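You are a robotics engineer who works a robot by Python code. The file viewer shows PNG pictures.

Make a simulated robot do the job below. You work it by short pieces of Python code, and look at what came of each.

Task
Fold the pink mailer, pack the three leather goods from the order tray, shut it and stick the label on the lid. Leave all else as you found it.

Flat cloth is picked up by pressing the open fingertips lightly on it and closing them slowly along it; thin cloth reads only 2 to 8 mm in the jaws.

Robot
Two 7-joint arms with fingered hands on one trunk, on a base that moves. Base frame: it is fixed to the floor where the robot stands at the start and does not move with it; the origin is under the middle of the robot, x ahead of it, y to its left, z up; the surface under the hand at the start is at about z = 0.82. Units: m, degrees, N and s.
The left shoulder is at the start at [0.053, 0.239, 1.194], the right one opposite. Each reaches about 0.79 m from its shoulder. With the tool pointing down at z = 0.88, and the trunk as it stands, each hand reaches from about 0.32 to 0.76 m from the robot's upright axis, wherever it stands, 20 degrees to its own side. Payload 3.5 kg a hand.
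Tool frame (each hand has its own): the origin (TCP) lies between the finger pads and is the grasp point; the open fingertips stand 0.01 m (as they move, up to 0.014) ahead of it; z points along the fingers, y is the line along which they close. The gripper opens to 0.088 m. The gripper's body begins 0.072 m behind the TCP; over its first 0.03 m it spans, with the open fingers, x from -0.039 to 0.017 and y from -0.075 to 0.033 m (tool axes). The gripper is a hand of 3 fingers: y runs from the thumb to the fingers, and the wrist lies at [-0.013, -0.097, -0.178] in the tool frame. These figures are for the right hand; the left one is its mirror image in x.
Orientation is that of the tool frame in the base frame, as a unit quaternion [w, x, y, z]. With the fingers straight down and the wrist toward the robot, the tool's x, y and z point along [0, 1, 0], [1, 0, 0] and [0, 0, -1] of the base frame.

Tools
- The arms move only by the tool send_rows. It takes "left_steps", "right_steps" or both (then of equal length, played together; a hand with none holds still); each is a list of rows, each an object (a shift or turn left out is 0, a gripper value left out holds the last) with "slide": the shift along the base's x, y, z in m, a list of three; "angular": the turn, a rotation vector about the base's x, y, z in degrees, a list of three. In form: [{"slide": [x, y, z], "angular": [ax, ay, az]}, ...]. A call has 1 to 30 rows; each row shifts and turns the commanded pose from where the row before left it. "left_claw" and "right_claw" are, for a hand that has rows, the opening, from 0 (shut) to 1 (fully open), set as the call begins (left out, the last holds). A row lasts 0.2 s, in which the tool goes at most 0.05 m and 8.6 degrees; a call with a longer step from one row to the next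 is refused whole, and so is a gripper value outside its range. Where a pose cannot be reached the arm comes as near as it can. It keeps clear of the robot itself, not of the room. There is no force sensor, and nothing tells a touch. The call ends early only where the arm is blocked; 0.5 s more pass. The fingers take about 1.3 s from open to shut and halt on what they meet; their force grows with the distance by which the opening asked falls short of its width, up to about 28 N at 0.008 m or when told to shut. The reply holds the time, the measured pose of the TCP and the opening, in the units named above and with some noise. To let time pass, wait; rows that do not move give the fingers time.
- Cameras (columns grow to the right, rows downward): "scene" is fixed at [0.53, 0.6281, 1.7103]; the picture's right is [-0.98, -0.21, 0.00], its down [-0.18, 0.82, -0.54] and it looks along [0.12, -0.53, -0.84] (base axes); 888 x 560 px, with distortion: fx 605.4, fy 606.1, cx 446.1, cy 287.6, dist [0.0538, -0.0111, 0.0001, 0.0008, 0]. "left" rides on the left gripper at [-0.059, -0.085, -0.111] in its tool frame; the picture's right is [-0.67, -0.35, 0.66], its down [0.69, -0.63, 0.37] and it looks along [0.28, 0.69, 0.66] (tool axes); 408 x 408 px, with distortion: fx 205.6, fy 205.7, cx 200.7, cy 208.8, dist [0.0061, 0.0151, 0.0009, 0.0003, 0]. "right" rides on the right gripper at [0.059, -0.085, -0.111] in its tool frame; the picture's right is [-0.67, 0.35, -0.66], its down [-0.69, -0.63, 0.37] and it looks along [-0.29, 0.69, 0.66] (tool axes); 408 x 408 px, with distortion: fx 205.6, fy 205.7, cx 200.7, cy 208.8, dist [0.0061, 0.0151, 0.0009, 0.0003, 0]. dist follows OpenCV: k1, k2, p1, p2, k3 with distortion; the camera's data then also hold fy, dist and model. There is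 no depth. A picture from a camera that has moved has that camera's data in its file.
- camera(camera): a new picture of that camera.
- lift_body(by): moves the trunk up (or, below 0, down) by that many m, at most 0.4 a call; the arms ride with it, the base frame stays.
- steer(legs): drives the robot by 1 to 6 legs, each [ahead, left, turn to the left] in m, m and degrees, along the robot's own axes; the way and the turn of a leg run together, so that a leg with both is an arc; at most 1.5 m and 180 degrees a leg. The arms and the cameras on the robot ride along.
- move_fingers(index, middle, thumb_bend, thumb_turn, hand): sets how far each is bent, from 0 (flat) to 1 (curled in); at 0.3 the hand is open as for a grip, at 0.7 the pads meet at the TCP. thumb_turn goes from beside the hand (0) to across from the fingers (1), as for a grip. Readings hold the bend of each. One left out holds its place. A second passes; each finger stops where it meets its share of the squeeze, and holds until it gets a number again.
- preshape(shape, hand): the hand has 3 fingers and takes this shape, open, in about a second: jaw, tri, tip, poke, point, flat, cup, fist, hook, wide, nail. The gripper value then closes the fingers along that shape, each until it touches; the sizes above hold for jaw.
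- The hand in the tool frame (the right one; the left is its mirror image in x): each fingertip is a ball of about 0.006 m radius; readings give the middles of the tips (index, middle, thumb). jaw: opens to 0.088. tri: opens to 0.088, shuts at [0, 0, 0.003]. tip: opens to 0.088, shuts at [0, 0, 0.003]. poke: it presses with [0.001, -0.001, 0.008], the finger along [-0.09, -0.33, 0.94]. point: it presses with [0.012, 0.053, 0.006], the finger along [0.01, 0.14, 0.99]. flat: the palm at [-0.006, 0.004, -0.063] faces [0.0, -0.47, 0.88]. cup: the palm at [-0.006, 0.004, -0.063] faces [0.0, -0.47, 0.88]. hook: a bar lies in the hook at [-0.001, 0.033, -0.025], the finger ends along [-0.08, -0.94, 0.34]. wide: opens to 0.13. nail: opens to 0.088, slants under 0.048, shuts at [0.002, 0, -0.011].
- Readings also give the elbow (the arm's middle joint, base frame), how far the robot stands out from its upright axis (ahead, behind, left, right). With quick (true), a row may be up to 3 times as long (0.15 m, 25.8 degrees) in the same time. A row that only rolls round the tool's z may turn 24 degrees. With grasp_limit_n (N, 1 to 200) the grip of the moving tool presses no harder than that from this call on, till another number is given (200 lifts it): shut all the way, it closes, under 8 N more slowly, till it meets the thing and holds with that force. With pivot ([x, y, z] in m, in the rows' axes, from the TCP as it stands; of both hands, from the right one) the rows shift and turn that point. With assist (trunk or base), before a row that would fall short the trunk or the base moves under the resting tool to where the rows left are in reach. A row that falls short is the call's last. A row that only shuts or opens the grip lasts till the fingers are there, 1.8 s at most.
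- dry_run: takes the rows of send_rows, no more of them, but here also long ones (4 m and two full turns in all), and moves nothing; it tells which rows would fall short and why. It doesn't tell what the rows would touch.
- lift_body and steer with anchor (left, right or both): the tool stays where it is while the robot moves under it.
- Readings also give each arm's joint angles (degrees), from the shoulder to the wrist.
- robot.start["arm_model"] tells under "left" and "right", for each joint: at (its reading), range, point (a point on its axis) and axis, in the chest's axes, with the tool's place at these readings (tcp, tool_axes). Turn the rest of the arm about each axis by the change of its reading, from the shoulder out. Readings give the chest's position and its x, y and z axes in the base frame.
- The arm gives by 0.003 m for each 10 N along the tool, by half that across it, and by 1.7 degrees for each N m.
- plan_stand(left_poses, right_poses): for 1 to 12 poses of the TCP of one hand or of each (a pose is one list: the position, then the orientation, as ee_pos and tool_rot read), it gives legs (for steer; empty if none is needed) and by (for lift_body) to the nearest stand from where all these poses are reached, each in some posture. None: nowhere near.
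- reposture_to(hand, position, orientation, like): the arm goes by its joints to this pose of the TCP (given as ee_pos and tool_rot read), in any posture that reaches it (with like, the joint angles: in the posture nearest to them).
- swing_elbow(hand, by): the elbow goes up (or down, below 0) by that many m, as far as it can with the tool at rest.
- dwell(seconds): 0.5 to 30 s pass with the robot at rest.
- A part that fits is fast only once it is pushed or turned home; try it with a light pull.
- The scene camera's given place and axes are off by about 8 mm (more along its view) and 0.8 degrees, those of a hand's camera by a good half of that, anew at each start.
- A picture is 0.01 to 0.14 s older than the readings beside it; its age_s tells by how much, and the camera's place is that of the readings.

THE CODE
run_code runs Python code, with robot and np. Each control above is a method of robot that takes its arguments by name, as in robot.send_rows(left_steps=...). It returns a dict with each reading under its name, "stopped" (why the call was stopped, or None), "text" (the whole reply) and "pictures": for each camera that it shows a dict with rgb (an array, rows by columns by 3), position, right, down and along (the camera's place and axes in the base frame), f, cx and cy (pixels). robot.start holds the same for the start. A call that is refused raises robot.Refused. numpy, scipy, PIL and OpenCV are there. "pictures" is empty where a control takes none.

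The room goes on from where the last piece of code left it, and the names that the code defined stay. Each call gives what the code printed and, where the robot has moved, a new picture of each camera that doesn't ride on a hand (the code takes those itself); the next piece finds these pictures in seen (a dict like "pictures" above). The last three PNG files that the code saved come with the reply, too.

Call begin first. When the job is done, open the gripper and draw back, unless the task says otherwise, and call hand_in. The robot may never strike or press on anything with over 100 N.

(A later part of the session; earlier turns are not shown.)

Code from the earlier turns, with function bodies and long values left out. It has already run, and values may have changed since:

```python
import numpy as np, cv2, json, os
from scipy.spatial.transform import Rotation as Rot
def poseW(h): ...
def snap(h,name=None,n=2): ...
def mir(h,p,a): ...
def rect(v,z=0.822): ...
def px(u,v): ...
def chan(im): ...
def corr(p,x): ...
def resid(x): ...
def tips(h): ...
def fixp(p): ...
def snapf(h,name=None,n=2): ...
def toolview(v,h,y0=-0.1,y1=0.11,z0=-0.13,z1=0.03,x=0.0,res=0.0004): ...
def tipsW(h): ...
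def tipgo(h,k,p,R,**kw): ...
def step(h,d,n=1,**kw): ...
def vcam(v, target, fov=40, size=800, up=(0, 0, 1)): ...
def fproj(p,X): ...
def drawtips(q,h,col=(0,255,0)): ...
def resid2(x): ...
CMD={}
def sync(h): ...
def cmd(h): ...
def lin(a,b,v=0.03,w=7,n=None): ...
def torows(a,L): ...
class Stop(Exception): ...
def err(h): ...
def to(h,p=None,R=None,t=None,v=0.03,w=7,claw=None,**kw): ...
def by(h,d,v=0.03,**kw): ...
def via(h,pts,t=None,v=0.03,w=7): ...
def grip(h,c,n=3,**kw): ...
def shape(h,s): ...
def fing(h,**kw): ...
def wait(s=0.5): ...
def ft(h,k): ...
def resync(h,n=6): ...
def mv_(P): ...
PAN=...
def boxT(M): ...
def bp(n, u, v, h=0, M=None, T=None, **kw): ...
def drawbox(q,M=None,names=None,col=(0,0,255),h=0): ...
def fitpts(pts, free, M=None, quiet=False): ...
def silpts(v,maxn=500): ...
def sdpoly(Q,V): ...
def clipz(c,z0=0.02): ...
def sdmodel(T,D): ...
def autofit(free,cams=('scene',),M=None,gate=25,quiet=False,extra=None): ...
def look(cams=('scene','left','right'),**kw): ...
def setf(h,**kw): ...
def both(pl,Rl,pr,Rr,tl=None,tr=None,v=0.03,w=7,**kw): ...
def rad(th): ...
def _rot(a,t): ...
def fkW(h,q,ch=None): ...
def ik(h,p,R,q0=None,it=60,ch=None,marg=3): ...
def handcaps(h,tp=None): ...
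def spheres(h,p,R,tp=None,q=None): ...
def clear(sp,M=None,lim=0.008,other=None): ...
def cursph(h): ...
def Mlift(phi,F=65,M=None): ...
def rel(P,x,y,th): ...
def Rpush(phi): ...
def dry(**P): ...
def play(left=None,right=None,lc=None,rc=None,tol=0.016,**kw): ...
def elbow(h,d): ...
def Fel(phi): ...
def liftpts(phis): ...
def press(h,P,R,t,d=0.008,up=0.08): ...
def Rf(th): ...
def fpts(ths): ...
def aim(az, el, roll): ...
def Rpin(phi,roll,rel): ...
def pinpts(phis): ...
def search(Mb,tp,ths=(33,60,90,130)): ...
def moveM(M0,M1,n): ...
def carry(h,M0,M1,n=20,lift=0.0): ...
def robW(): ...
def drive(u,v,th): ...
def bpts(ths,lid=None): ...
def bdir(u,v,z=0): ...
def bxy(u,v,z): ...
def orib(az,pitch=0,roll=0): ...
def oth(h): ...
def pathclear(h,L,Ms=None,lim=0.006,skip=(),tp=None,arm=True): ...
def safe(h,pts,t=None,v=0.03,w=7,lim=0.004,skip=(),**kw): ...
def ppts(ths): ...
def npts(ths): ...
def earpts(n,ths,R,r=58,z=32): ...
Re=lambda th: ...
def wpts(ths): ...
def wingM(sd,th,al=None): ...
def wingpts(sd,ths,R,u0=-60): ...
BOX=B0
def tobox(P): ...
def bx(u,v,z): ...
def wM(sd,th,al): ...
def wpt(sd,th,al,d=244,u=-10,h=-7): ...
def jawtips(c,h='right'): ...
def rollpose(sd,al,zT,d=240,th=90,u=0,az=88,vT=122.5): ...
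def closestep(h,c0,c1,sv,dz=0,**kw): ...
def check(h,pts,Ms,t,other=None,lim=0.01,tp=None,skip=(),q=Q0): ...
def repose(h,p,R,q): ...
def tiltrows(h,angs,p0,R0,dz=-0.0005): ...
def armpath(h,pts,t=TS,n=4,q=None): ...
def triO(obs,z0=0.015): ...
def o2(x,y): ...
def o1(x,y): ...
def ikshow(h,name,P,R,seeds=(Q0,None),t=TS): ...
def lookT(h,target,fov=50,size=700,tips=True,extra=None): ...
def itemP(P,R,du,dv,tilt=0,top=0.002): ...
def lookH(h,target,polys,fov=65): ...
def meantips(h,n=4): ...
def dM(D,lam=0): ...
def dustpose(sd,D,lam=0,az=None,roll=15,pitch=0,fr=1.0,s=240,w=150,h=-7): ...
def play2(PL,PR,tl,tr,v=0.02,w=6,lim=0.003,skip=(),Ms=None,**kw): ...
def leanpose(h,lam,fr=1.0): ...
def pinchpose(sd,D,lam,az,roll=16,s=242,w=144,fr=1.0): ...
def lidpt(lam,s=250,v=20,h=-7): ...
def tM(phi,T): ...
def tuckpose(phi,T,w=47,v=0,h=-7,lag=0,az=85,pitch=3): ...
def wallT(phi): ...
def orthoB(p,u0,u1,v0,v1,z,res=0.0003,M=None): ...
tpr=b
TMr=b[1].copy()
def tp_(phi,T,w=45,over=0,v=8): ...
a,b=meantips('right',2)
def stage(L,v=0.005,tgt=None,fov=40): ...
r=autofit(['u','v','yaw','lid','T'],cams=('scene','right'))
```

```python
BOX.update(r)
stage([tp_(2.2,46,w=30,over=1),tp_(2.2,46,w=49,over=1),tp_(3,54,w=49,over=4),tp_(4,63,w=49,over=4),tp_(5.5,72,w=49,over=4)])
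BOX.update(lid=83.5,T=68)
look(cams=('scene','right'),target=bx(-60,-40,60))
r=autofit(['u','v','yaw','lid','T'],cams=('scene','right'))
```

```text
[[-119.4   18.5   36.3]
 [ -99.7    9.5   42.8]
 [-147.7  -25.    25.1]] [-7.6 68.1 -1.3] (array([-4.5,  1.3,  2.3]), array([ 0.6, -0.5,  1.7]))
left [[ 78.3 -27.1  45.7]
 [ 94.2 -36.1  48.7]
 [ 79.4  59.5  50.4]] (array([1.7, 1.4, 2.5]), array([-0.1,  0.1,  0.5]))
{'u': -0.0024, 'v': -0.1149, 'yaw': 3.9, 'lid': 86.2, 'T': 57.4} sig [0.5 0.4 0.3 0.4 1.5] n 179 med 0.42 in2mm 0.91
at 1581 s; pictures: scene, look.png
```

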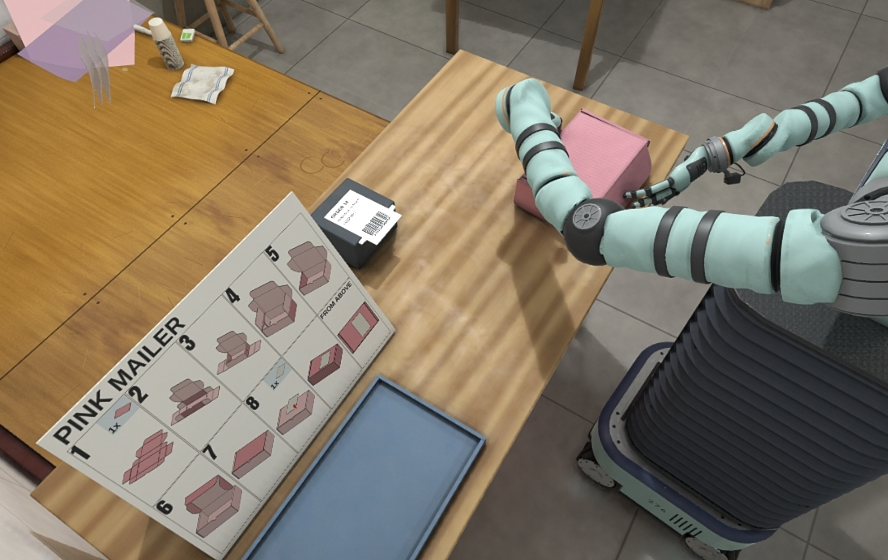

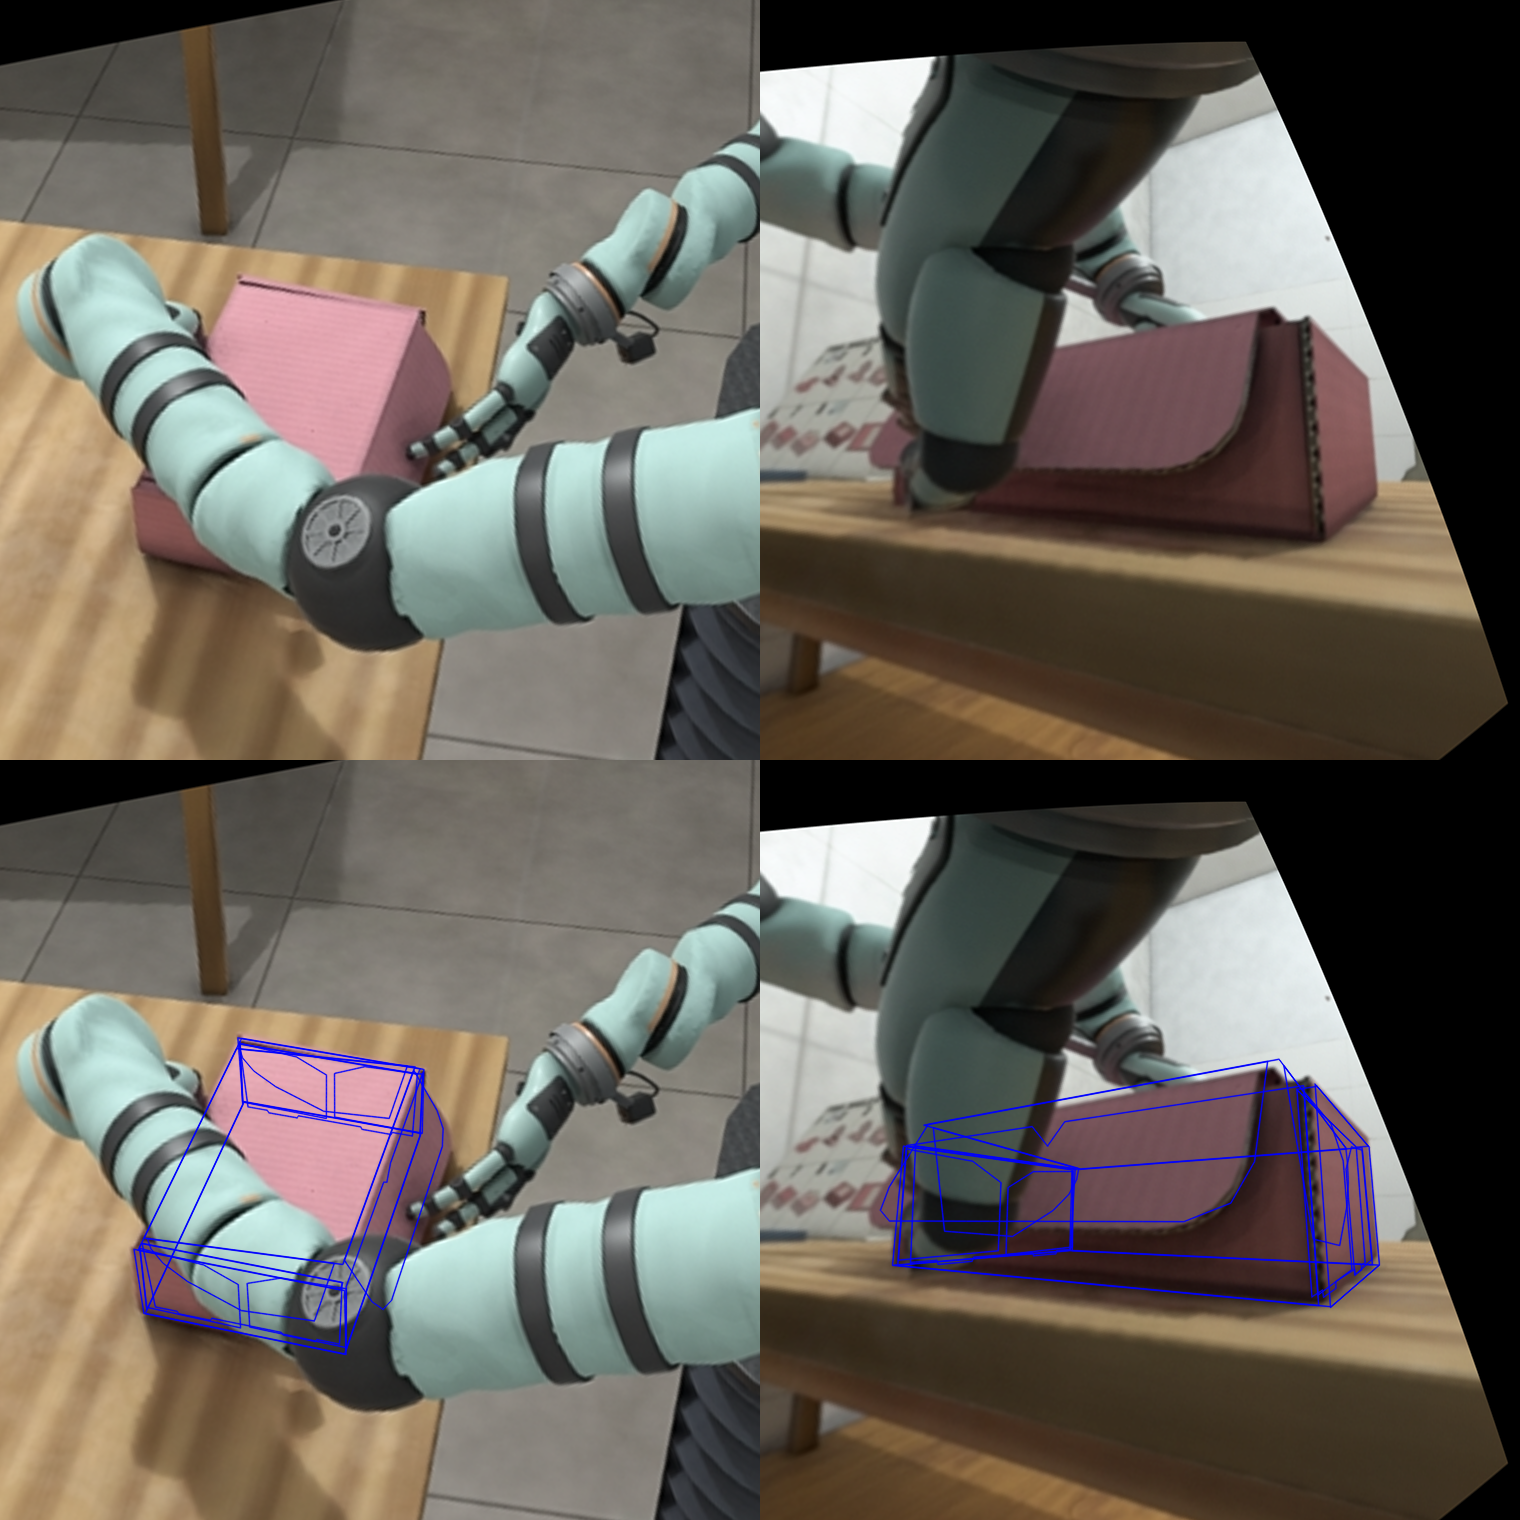

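```python
BOX.update(r)
p,R=poseW('right'); c=p+R.apply([0.059,-0.085,-0.111]); print('cam',c.round(3),'edge',-0.158-0.1335*c[1])
stage([tp_(5,68,w=48,over=7),tp_(6.5,75,w=48,over=8),tp_(9,80,w=48,over=8)])
BOX.update(lid=81,T=75)
look(cams=('scene','right'),target=bx(-60,-40,60))
r=autofit(['u','v','yaw','lid','T'],cams=('scene','right'))
```

```text
cam [-0.218 -0.275  0.025] edge -0.12124899381039517
[[-112.2   19.5   44.3]
 [ -93.2   10.7   53.6]
 [-139.4  -24.    30.8]] [-9.  68.4 -2.5] (array([-5.9,  2.2,  3.8]), array([ 1.5, -0.3,  2.1]))
left [[ 77.7 -26.2  44.6]
 [ 92.8 -34.7  47.7]
 [ 79.3  59.   49.1]] (array([2.6, 0.6, 1.4]), array([-0.3,  0.2,  0.6]))
{'u': -0.0009, 'v': -0.1146, 'yaw': 3.4, 'lid': 86.1, 'T': 59.9} sig [0.5 0.4 0.3 0.7 1.8] n 164 med 0.37 in2mm 0.93
at 1592 s; pictures: scene, look.png
```

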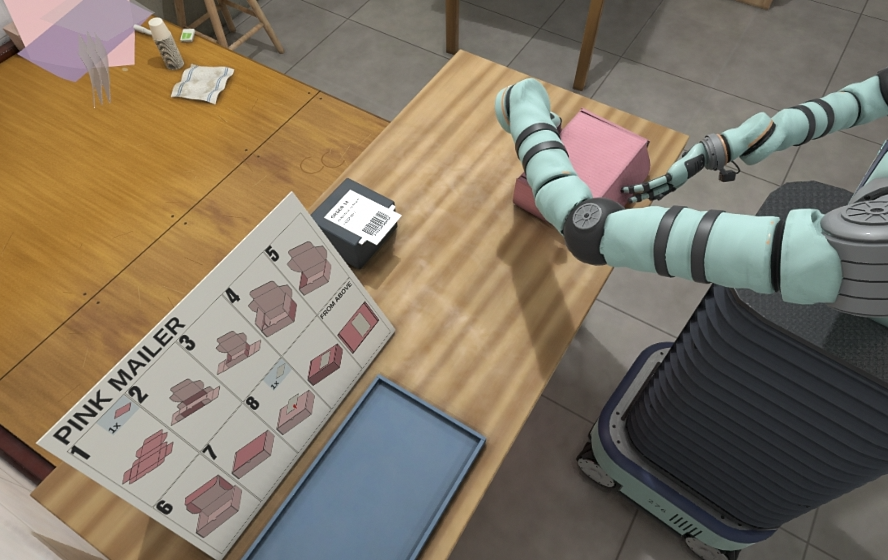

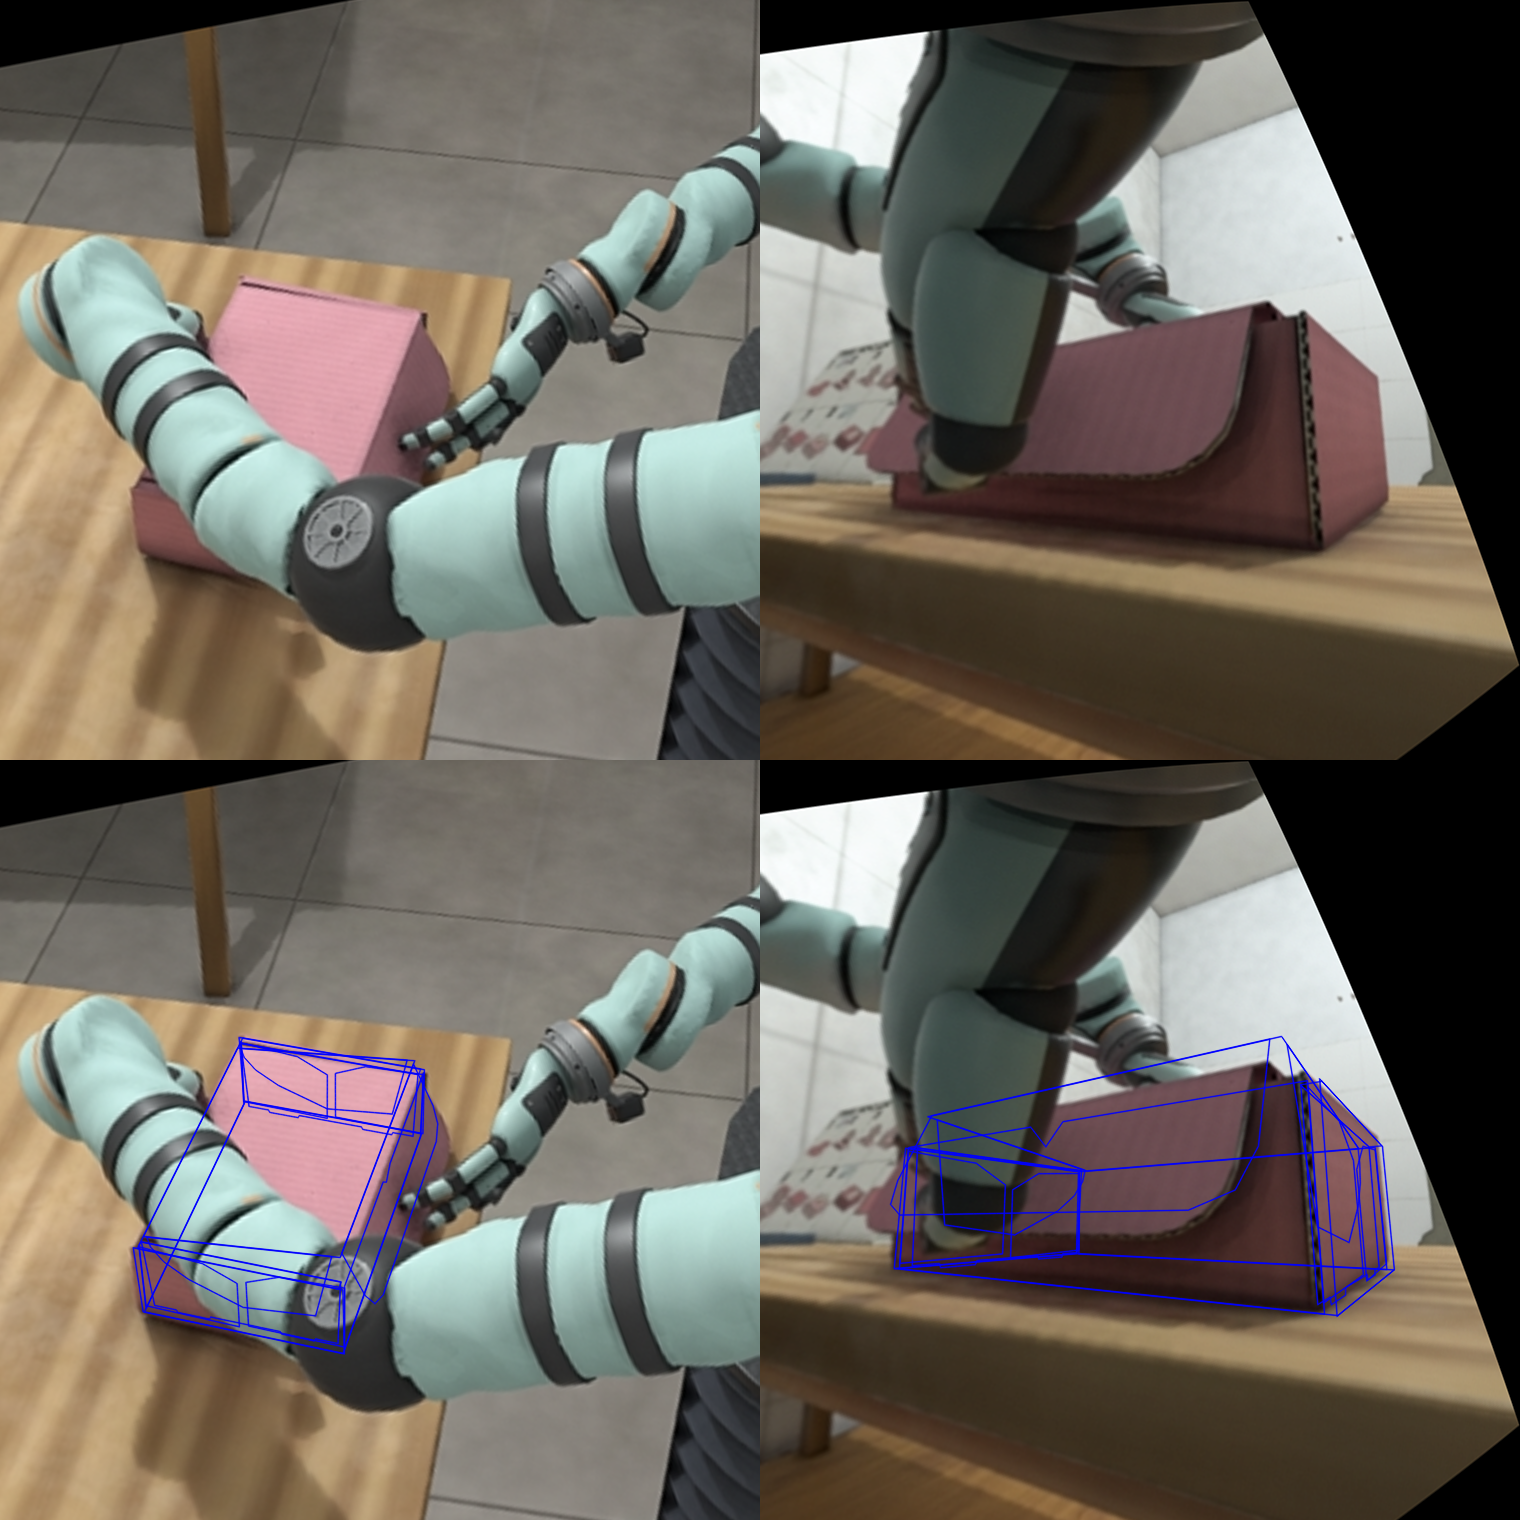

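```python
BOX.update(r)
p,R=CMD['right']; P=p+R.apply(TMr); print(tobox(P))
n=bdir(-np.sin(np.radians(50)),0,np.cos(np.radians(50)))
to('right',P+0.018*n,R,t=TMr,v=0.005)
to('right',P+0.05*n,R,t=TMr,v=0.01)
def Re(a,az=85,pitch=3): return Rot.from_rotvec(bdir(0,-1,0)*np.radians(a))*orib(az,pitch,0)
safe('right',[(bx(-150,8,90),Re(40)),(bx(-150,8,75),Re(14))],t=TMr,v=0.02,lim=-1)
BOX.update(lid=85.5,T=30)
look(cams=('scene','right'),target=bx(-60,-40,60))
r=autofit(['u','v','yaw','lid','T'],cams=('scene','right'))
print(tobox(tipsW('left')).round(1),err('left'))
```

```text
[-85.7637   7.0546  45.2148]
{'u': -0.0077, 'v': -0.1124, 'yaw': 4.5, 'lid': 87.5, 'T': 38.5} sig [0.5 0.3 0.3 0.6 1.7] n 306 med 0.33 in2mm 0.95
[[ 74.8 -35.   47.5]
 [ 89.7 -34.4  47.8]
 [ 74.1  64.8  49.2]] (array([0.9, 0.3, 1.6]), array([-0. , -0.2,  0.2]))
at 1600 s; pictures: scene, look.png
```

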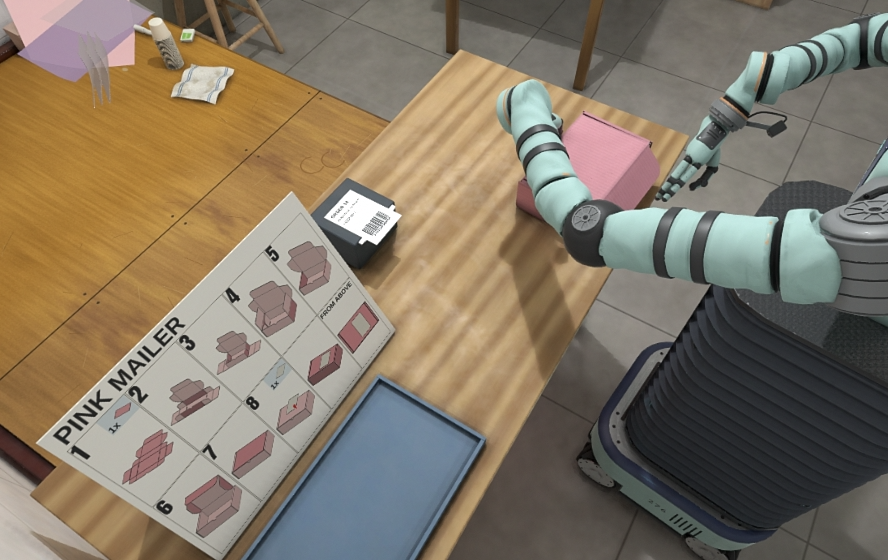

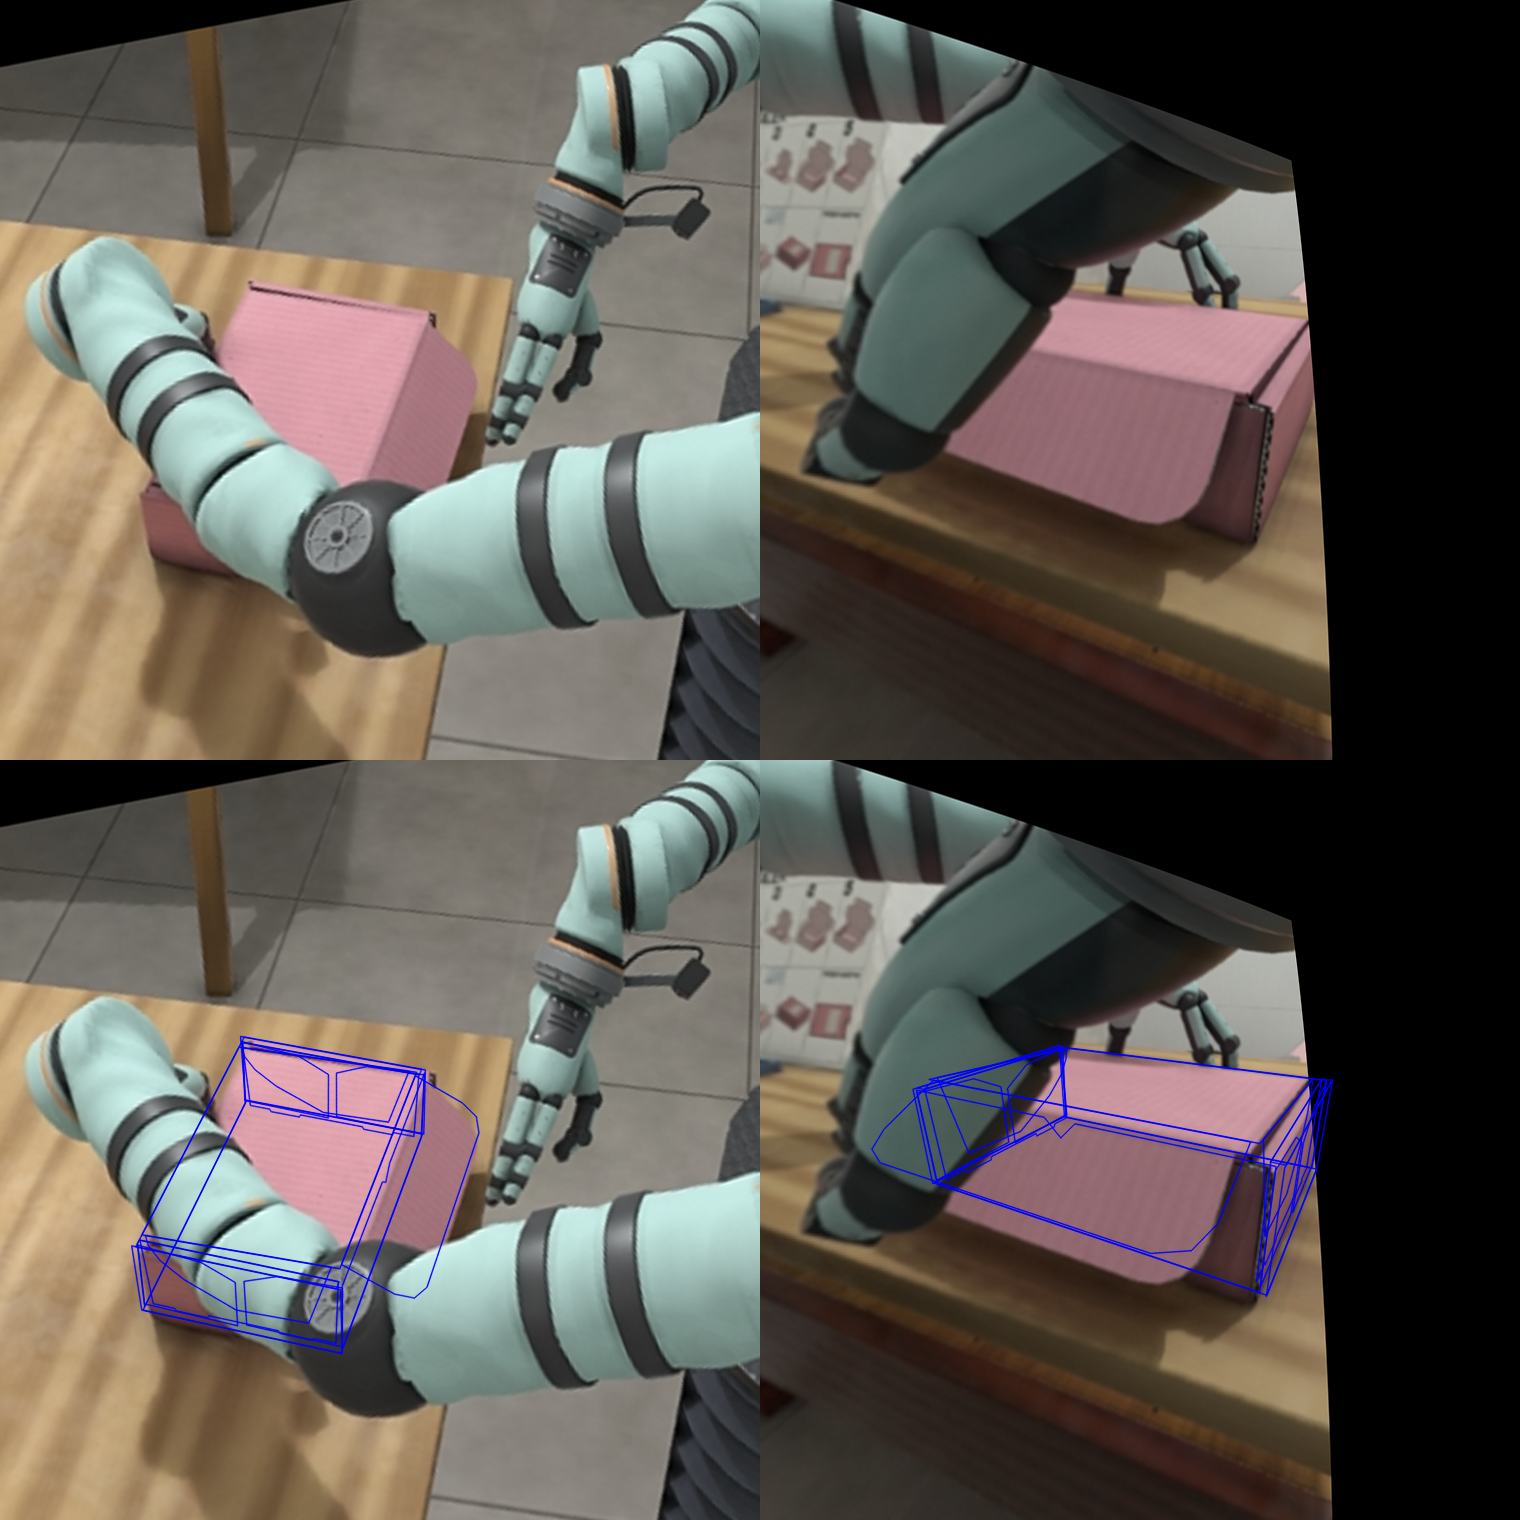

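```python
BOX.update(r); BOX['lid']=87
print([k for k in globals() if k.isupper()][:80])
def ep(phi,T,ov=10,over=0,a=14,v=2):
    E=bp('T',347,v,0,M=tM(phi,T)); s,c=np.sin(np.radians(a)),np.cos(np.radians(a))
    return E+bdir(s,0,-c)*ov/1000-bdir(c,0,s)*(7.5-over)/1000, Re(a)
EP=[(1.5,38,-8),(1.5,38,0),(3.5,50,4),(7,60,6),(13,70,6),(22,84,6),(30,96,6),(34,103,6)]
for phi,T,o in EP:
    P,R=ep(phi,T,over=o); print(phi,T,tobox(bp('T',347,0,0,M=tM(phi,T))).round(1),tobox(P).round(1))
    check('right',[ep(phi,T,over=min(o,0))],[tM(phi,T)],TMr,tp=tpr,lim=0.008)
print(clear(cursph('left'),tM(36,100),0.015))
```

```text
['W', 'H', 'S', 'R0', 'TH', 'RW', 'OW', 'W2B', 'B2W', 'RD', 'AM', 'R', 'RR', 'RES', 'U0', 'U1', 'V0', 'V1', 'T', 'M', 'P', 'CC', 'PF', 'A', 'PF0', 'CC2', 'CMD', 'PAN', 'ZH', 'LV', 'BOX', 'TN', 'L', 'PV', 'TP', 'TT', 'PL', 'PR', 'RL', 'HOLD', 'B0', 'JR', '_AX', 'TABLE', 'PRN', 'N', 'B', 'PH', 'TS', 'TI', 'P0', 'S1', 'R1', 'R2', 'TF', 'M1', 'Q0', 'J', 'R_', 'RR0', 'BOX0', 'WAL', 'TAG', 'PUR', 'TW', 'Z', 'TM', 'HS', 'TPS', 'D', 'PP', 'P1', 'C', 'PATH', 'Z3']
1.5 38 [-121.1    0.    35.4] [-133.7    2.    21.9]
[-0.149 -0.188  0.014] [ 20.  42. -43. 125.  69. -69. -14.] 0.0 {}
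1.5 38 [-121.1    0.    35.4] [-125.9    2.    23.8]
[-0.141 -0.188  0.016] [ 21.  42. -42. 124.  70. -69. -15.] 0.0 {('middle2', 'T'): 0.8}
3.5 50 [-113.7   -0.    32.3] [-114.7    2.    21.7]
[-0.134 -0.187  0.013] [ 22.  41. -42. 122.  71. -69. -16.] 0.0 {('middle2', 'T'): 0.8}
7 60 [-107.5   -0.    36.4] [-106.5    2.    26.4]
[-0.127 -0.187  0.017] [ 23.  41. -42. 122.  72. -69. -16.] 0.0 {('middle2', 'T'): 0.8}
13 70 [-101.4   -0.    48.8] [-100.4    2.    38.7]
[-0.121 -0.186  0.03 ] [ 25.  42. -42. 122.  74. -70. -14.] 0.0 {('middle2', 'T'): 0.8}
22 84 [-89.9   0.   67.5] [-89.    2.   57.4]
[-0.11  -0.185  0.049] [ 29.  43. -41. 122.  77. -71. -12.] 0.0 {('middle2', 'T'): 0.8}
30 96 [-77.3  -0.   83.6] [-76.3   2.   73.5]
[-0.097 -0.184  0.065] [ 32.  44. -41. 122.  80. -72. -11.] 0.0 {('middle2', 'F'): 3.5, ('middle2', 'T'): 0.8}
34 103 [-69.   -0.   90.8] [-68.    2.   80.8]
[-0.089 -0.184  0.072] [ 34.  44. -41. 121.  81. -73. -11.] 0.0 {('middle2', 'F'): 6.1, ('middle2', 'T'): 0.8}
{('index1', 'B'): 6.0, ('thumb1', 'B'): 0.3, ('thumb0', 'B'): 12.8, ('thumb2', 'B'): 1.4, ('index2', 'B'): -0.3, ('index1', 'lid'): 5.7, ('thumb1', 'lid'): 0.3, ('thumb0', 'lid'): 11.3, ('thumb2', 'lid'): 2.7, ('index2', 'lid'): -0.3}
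at 1600 s; pictures: none, as the robot has not moved
```

```python
P,R=ep(1.5,38,over=-10)
safe('right',[(bx(-142,2,45),R),(P,R)],t=TMr,v=0.012,lim=0.002)
stage([ep(1.5,38),ep(3.5,50,over=4),ep(7,60,over=6),ep(13,70,over=6)],v=0.004)
BOX.update(lid=75.5,T=68)
look(cams=('scene','right'),target=bx(-60,-40,60))
r=autofit(['u','v','yaw','lid','T'],cams=('scene','right'))
```

```text
[[-120.9   11.5   49.4]
 [-111.2    3.7   38.8]
 [-147.6  -30.    62.5]] [ 2.2 67.2 -1.9] (array([0. , 1.4, 1.4]), array([0. , 0.2, 0.3]))
left [[ 81.5 -38.9  46.1]
 [ 96.4 -38.6  46.3]
 [ 81.9  59.   47.1]] (array([1.8, 0.6, 0.1]), array([-0.1, -0. ,  0.1]))
{'u': -0.0057, 'v': -0.1127, 'yaw': 3.7, 'lid': 77.2, 'T': 60.4} sig [0.5 0.4 0.3 0.1 1. ] n 195 med 0.34 in2mm 0.97
at 1607 s; pictures: scene, look.png
```

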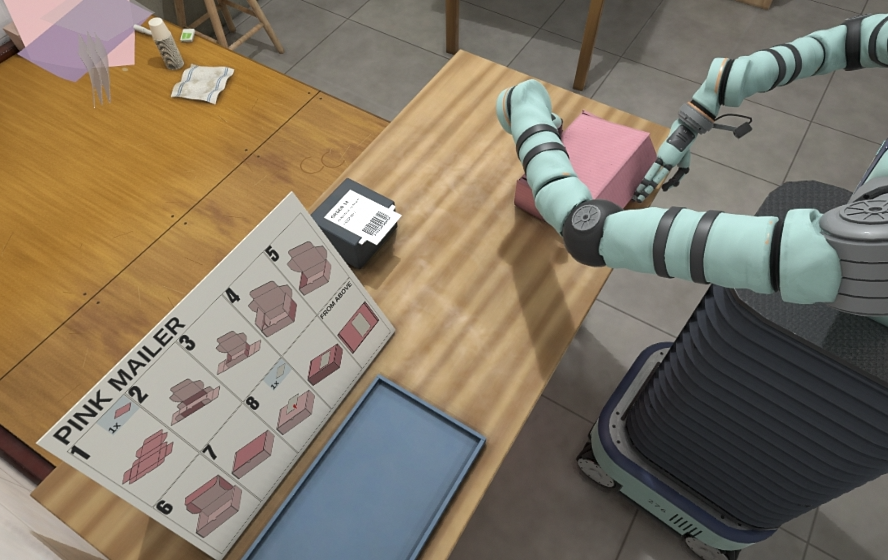

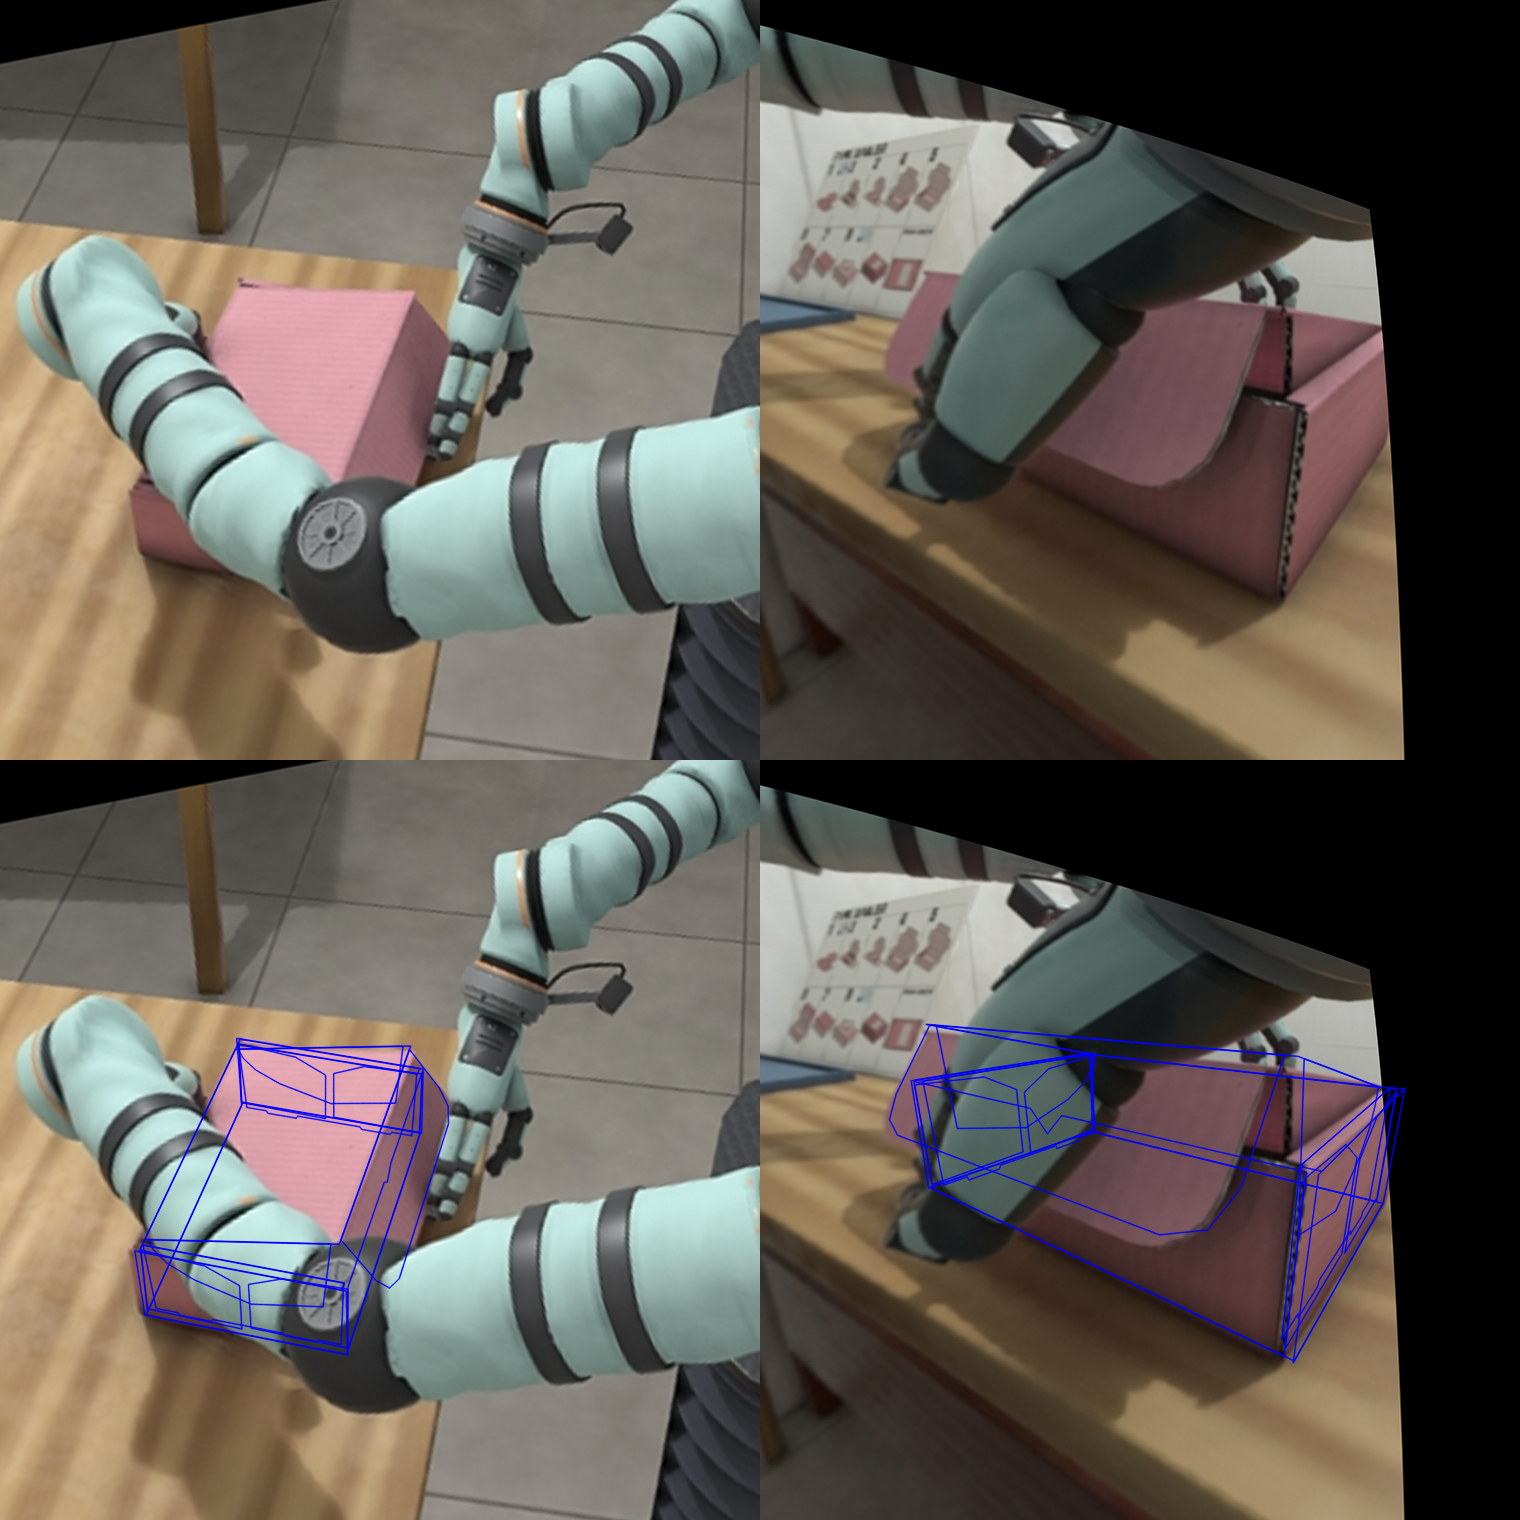

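```python
BOX.update(r)
def stage2(L,v=0.004):
    t=meantips('right',1)[1][1]
    play(right=via('right',L,t=t,v=v,w=2))
    a,b=meantips('right',2); print(tobox(a).round(1),(b*1000).round(1),err('right'))
    print('left',tobox(tipsW('left')).round(1),err('left'))
stage2([ep(13,66,over=1,a=17),ep(18,77,over=2,a=19),ep(23,86,over=2,a=19)])
BOX.update(lid=66,T=83)
look(cams=('scene','right'),target=bx(-60,-40,80))
r=autofit(['u','v','yaw','lid','T'],cams=('scene','right'))
```

```text
[[-102.8   11.9   69.1]
 [ -91.4    3.3   59.1]
 [-130.7  -31.8   79.4]] [[ 10.   76.6 -14.5]
 [  1.8  67.8  -1.8]
 [ 29.4  32.3 -35.9]] (array([-1.4,  0.6,  0.8]), array([ 0.1, -0.1,  0.4]))
left [[ 79.3 -26.2  43.1]
 [ 94.8 -37.3  46.7]
 [ 78.7  57.3  47.3]] (array([1.7, 0.1, 0.5]), array([-0. , -0.1,  0.1]))
{'u': -0.0071, 'v': -0.1098, 'yaw': 4.8, 'lid': 65.0, 'T': 88.8} sig [0.5 0.3 0.2 0.2 1.2] n 233 med 0.37 in2mm 0.94
at 1616 s; pictures: scene, look.png
```

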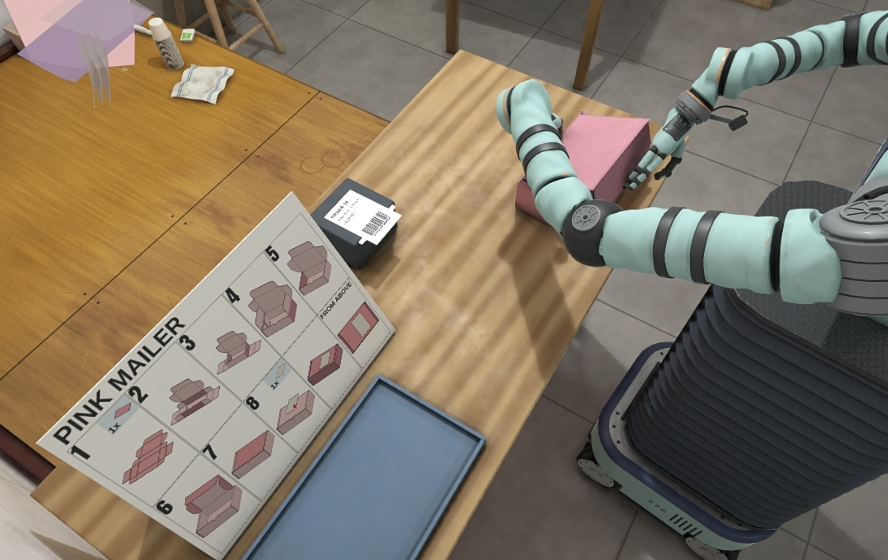

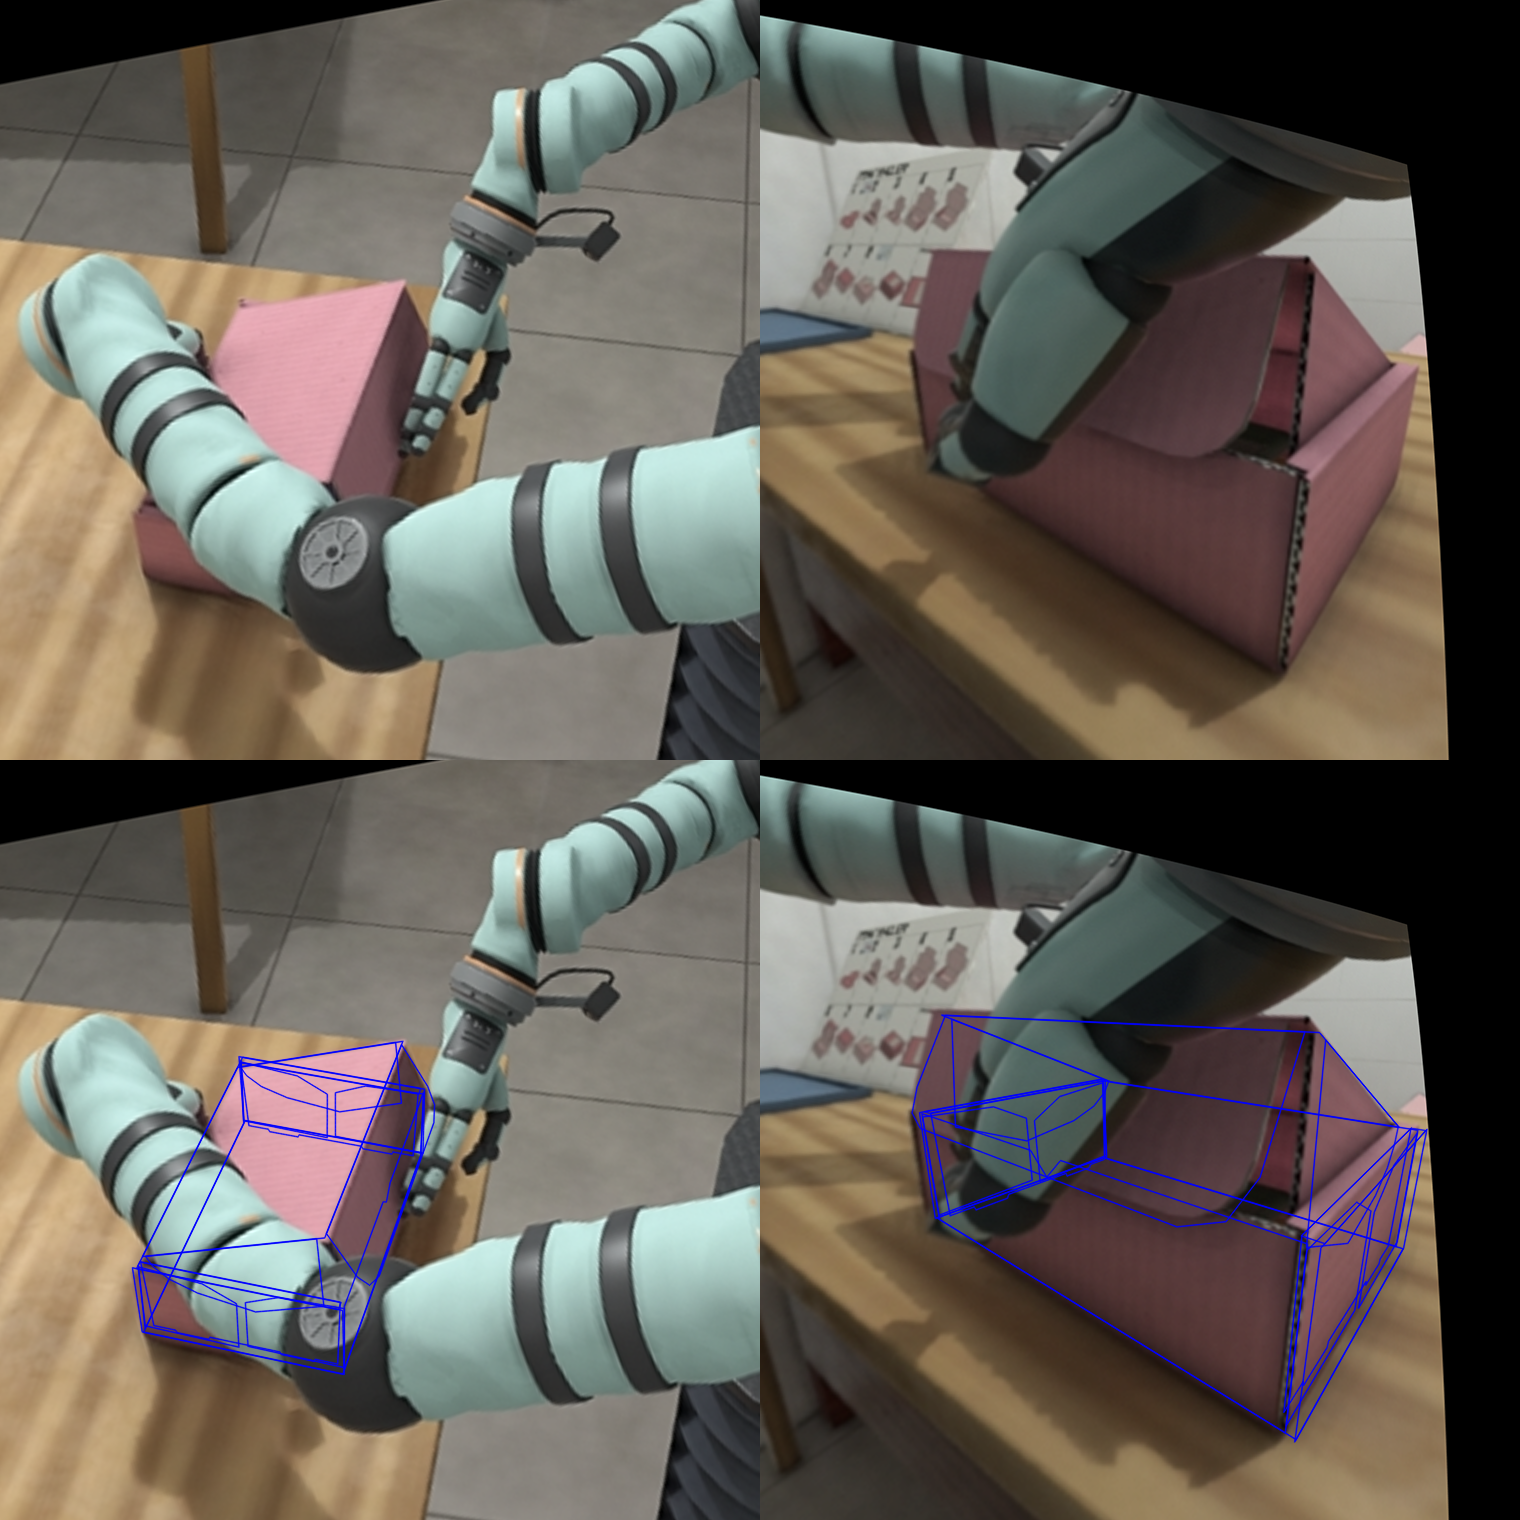

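```python
BOX.update(u=-0.0062,v=-0.1115,yaw=4.3)
print(PAN['F'])
stage2([ep(28,94,over=2,a=19),ep(31,101,over=2,a=19),ep(31.5,104,over=2,a=19)])
BOX.update(lid=57,T=103)
look(cams=('scene','right'),target=bx(-60,-40,80))
r=autofit(['u','v','yaw','lid','T'],cams=('scene','right'))
```

```text
('floor', (-74, 0), (0, 1), [(-74, -112), (-74, 112), (-142, 112), (-142, 10), (-132, 0), (-142, -10), (-142, -112)])
[[ -82.8   10.5   82.9]
 [ -70.1    2.2   73.4]
 [-110.7  -33.2   93.3]] [[ 10.   76.6 -14.5]
 [  0.5  68.3  -1.8]
 [ 29.4  32.3 -35.9]] (array([1.1, 0.3, 0.4]), array([-0.1, -0.1,  0.4]))
left [[ 79.1 -30.2  44.2]
 [ 94.6 -39.1  46.3]
 [ 80.3  55.7  47.8]] (array([1.5, 0.6, 0.1]), array([-0. , -0.1,  0.1]))
{'u': -0.007, 'v': -0.1125, 'yaw': 4.6, 'lid': 57.4, 'T': 106.1} sig [0.4 0.2 0.2 0.2 1.1] n 267 med 0.4 in2mm 0.92
at 1627 s; pictures: scene, look.png
```

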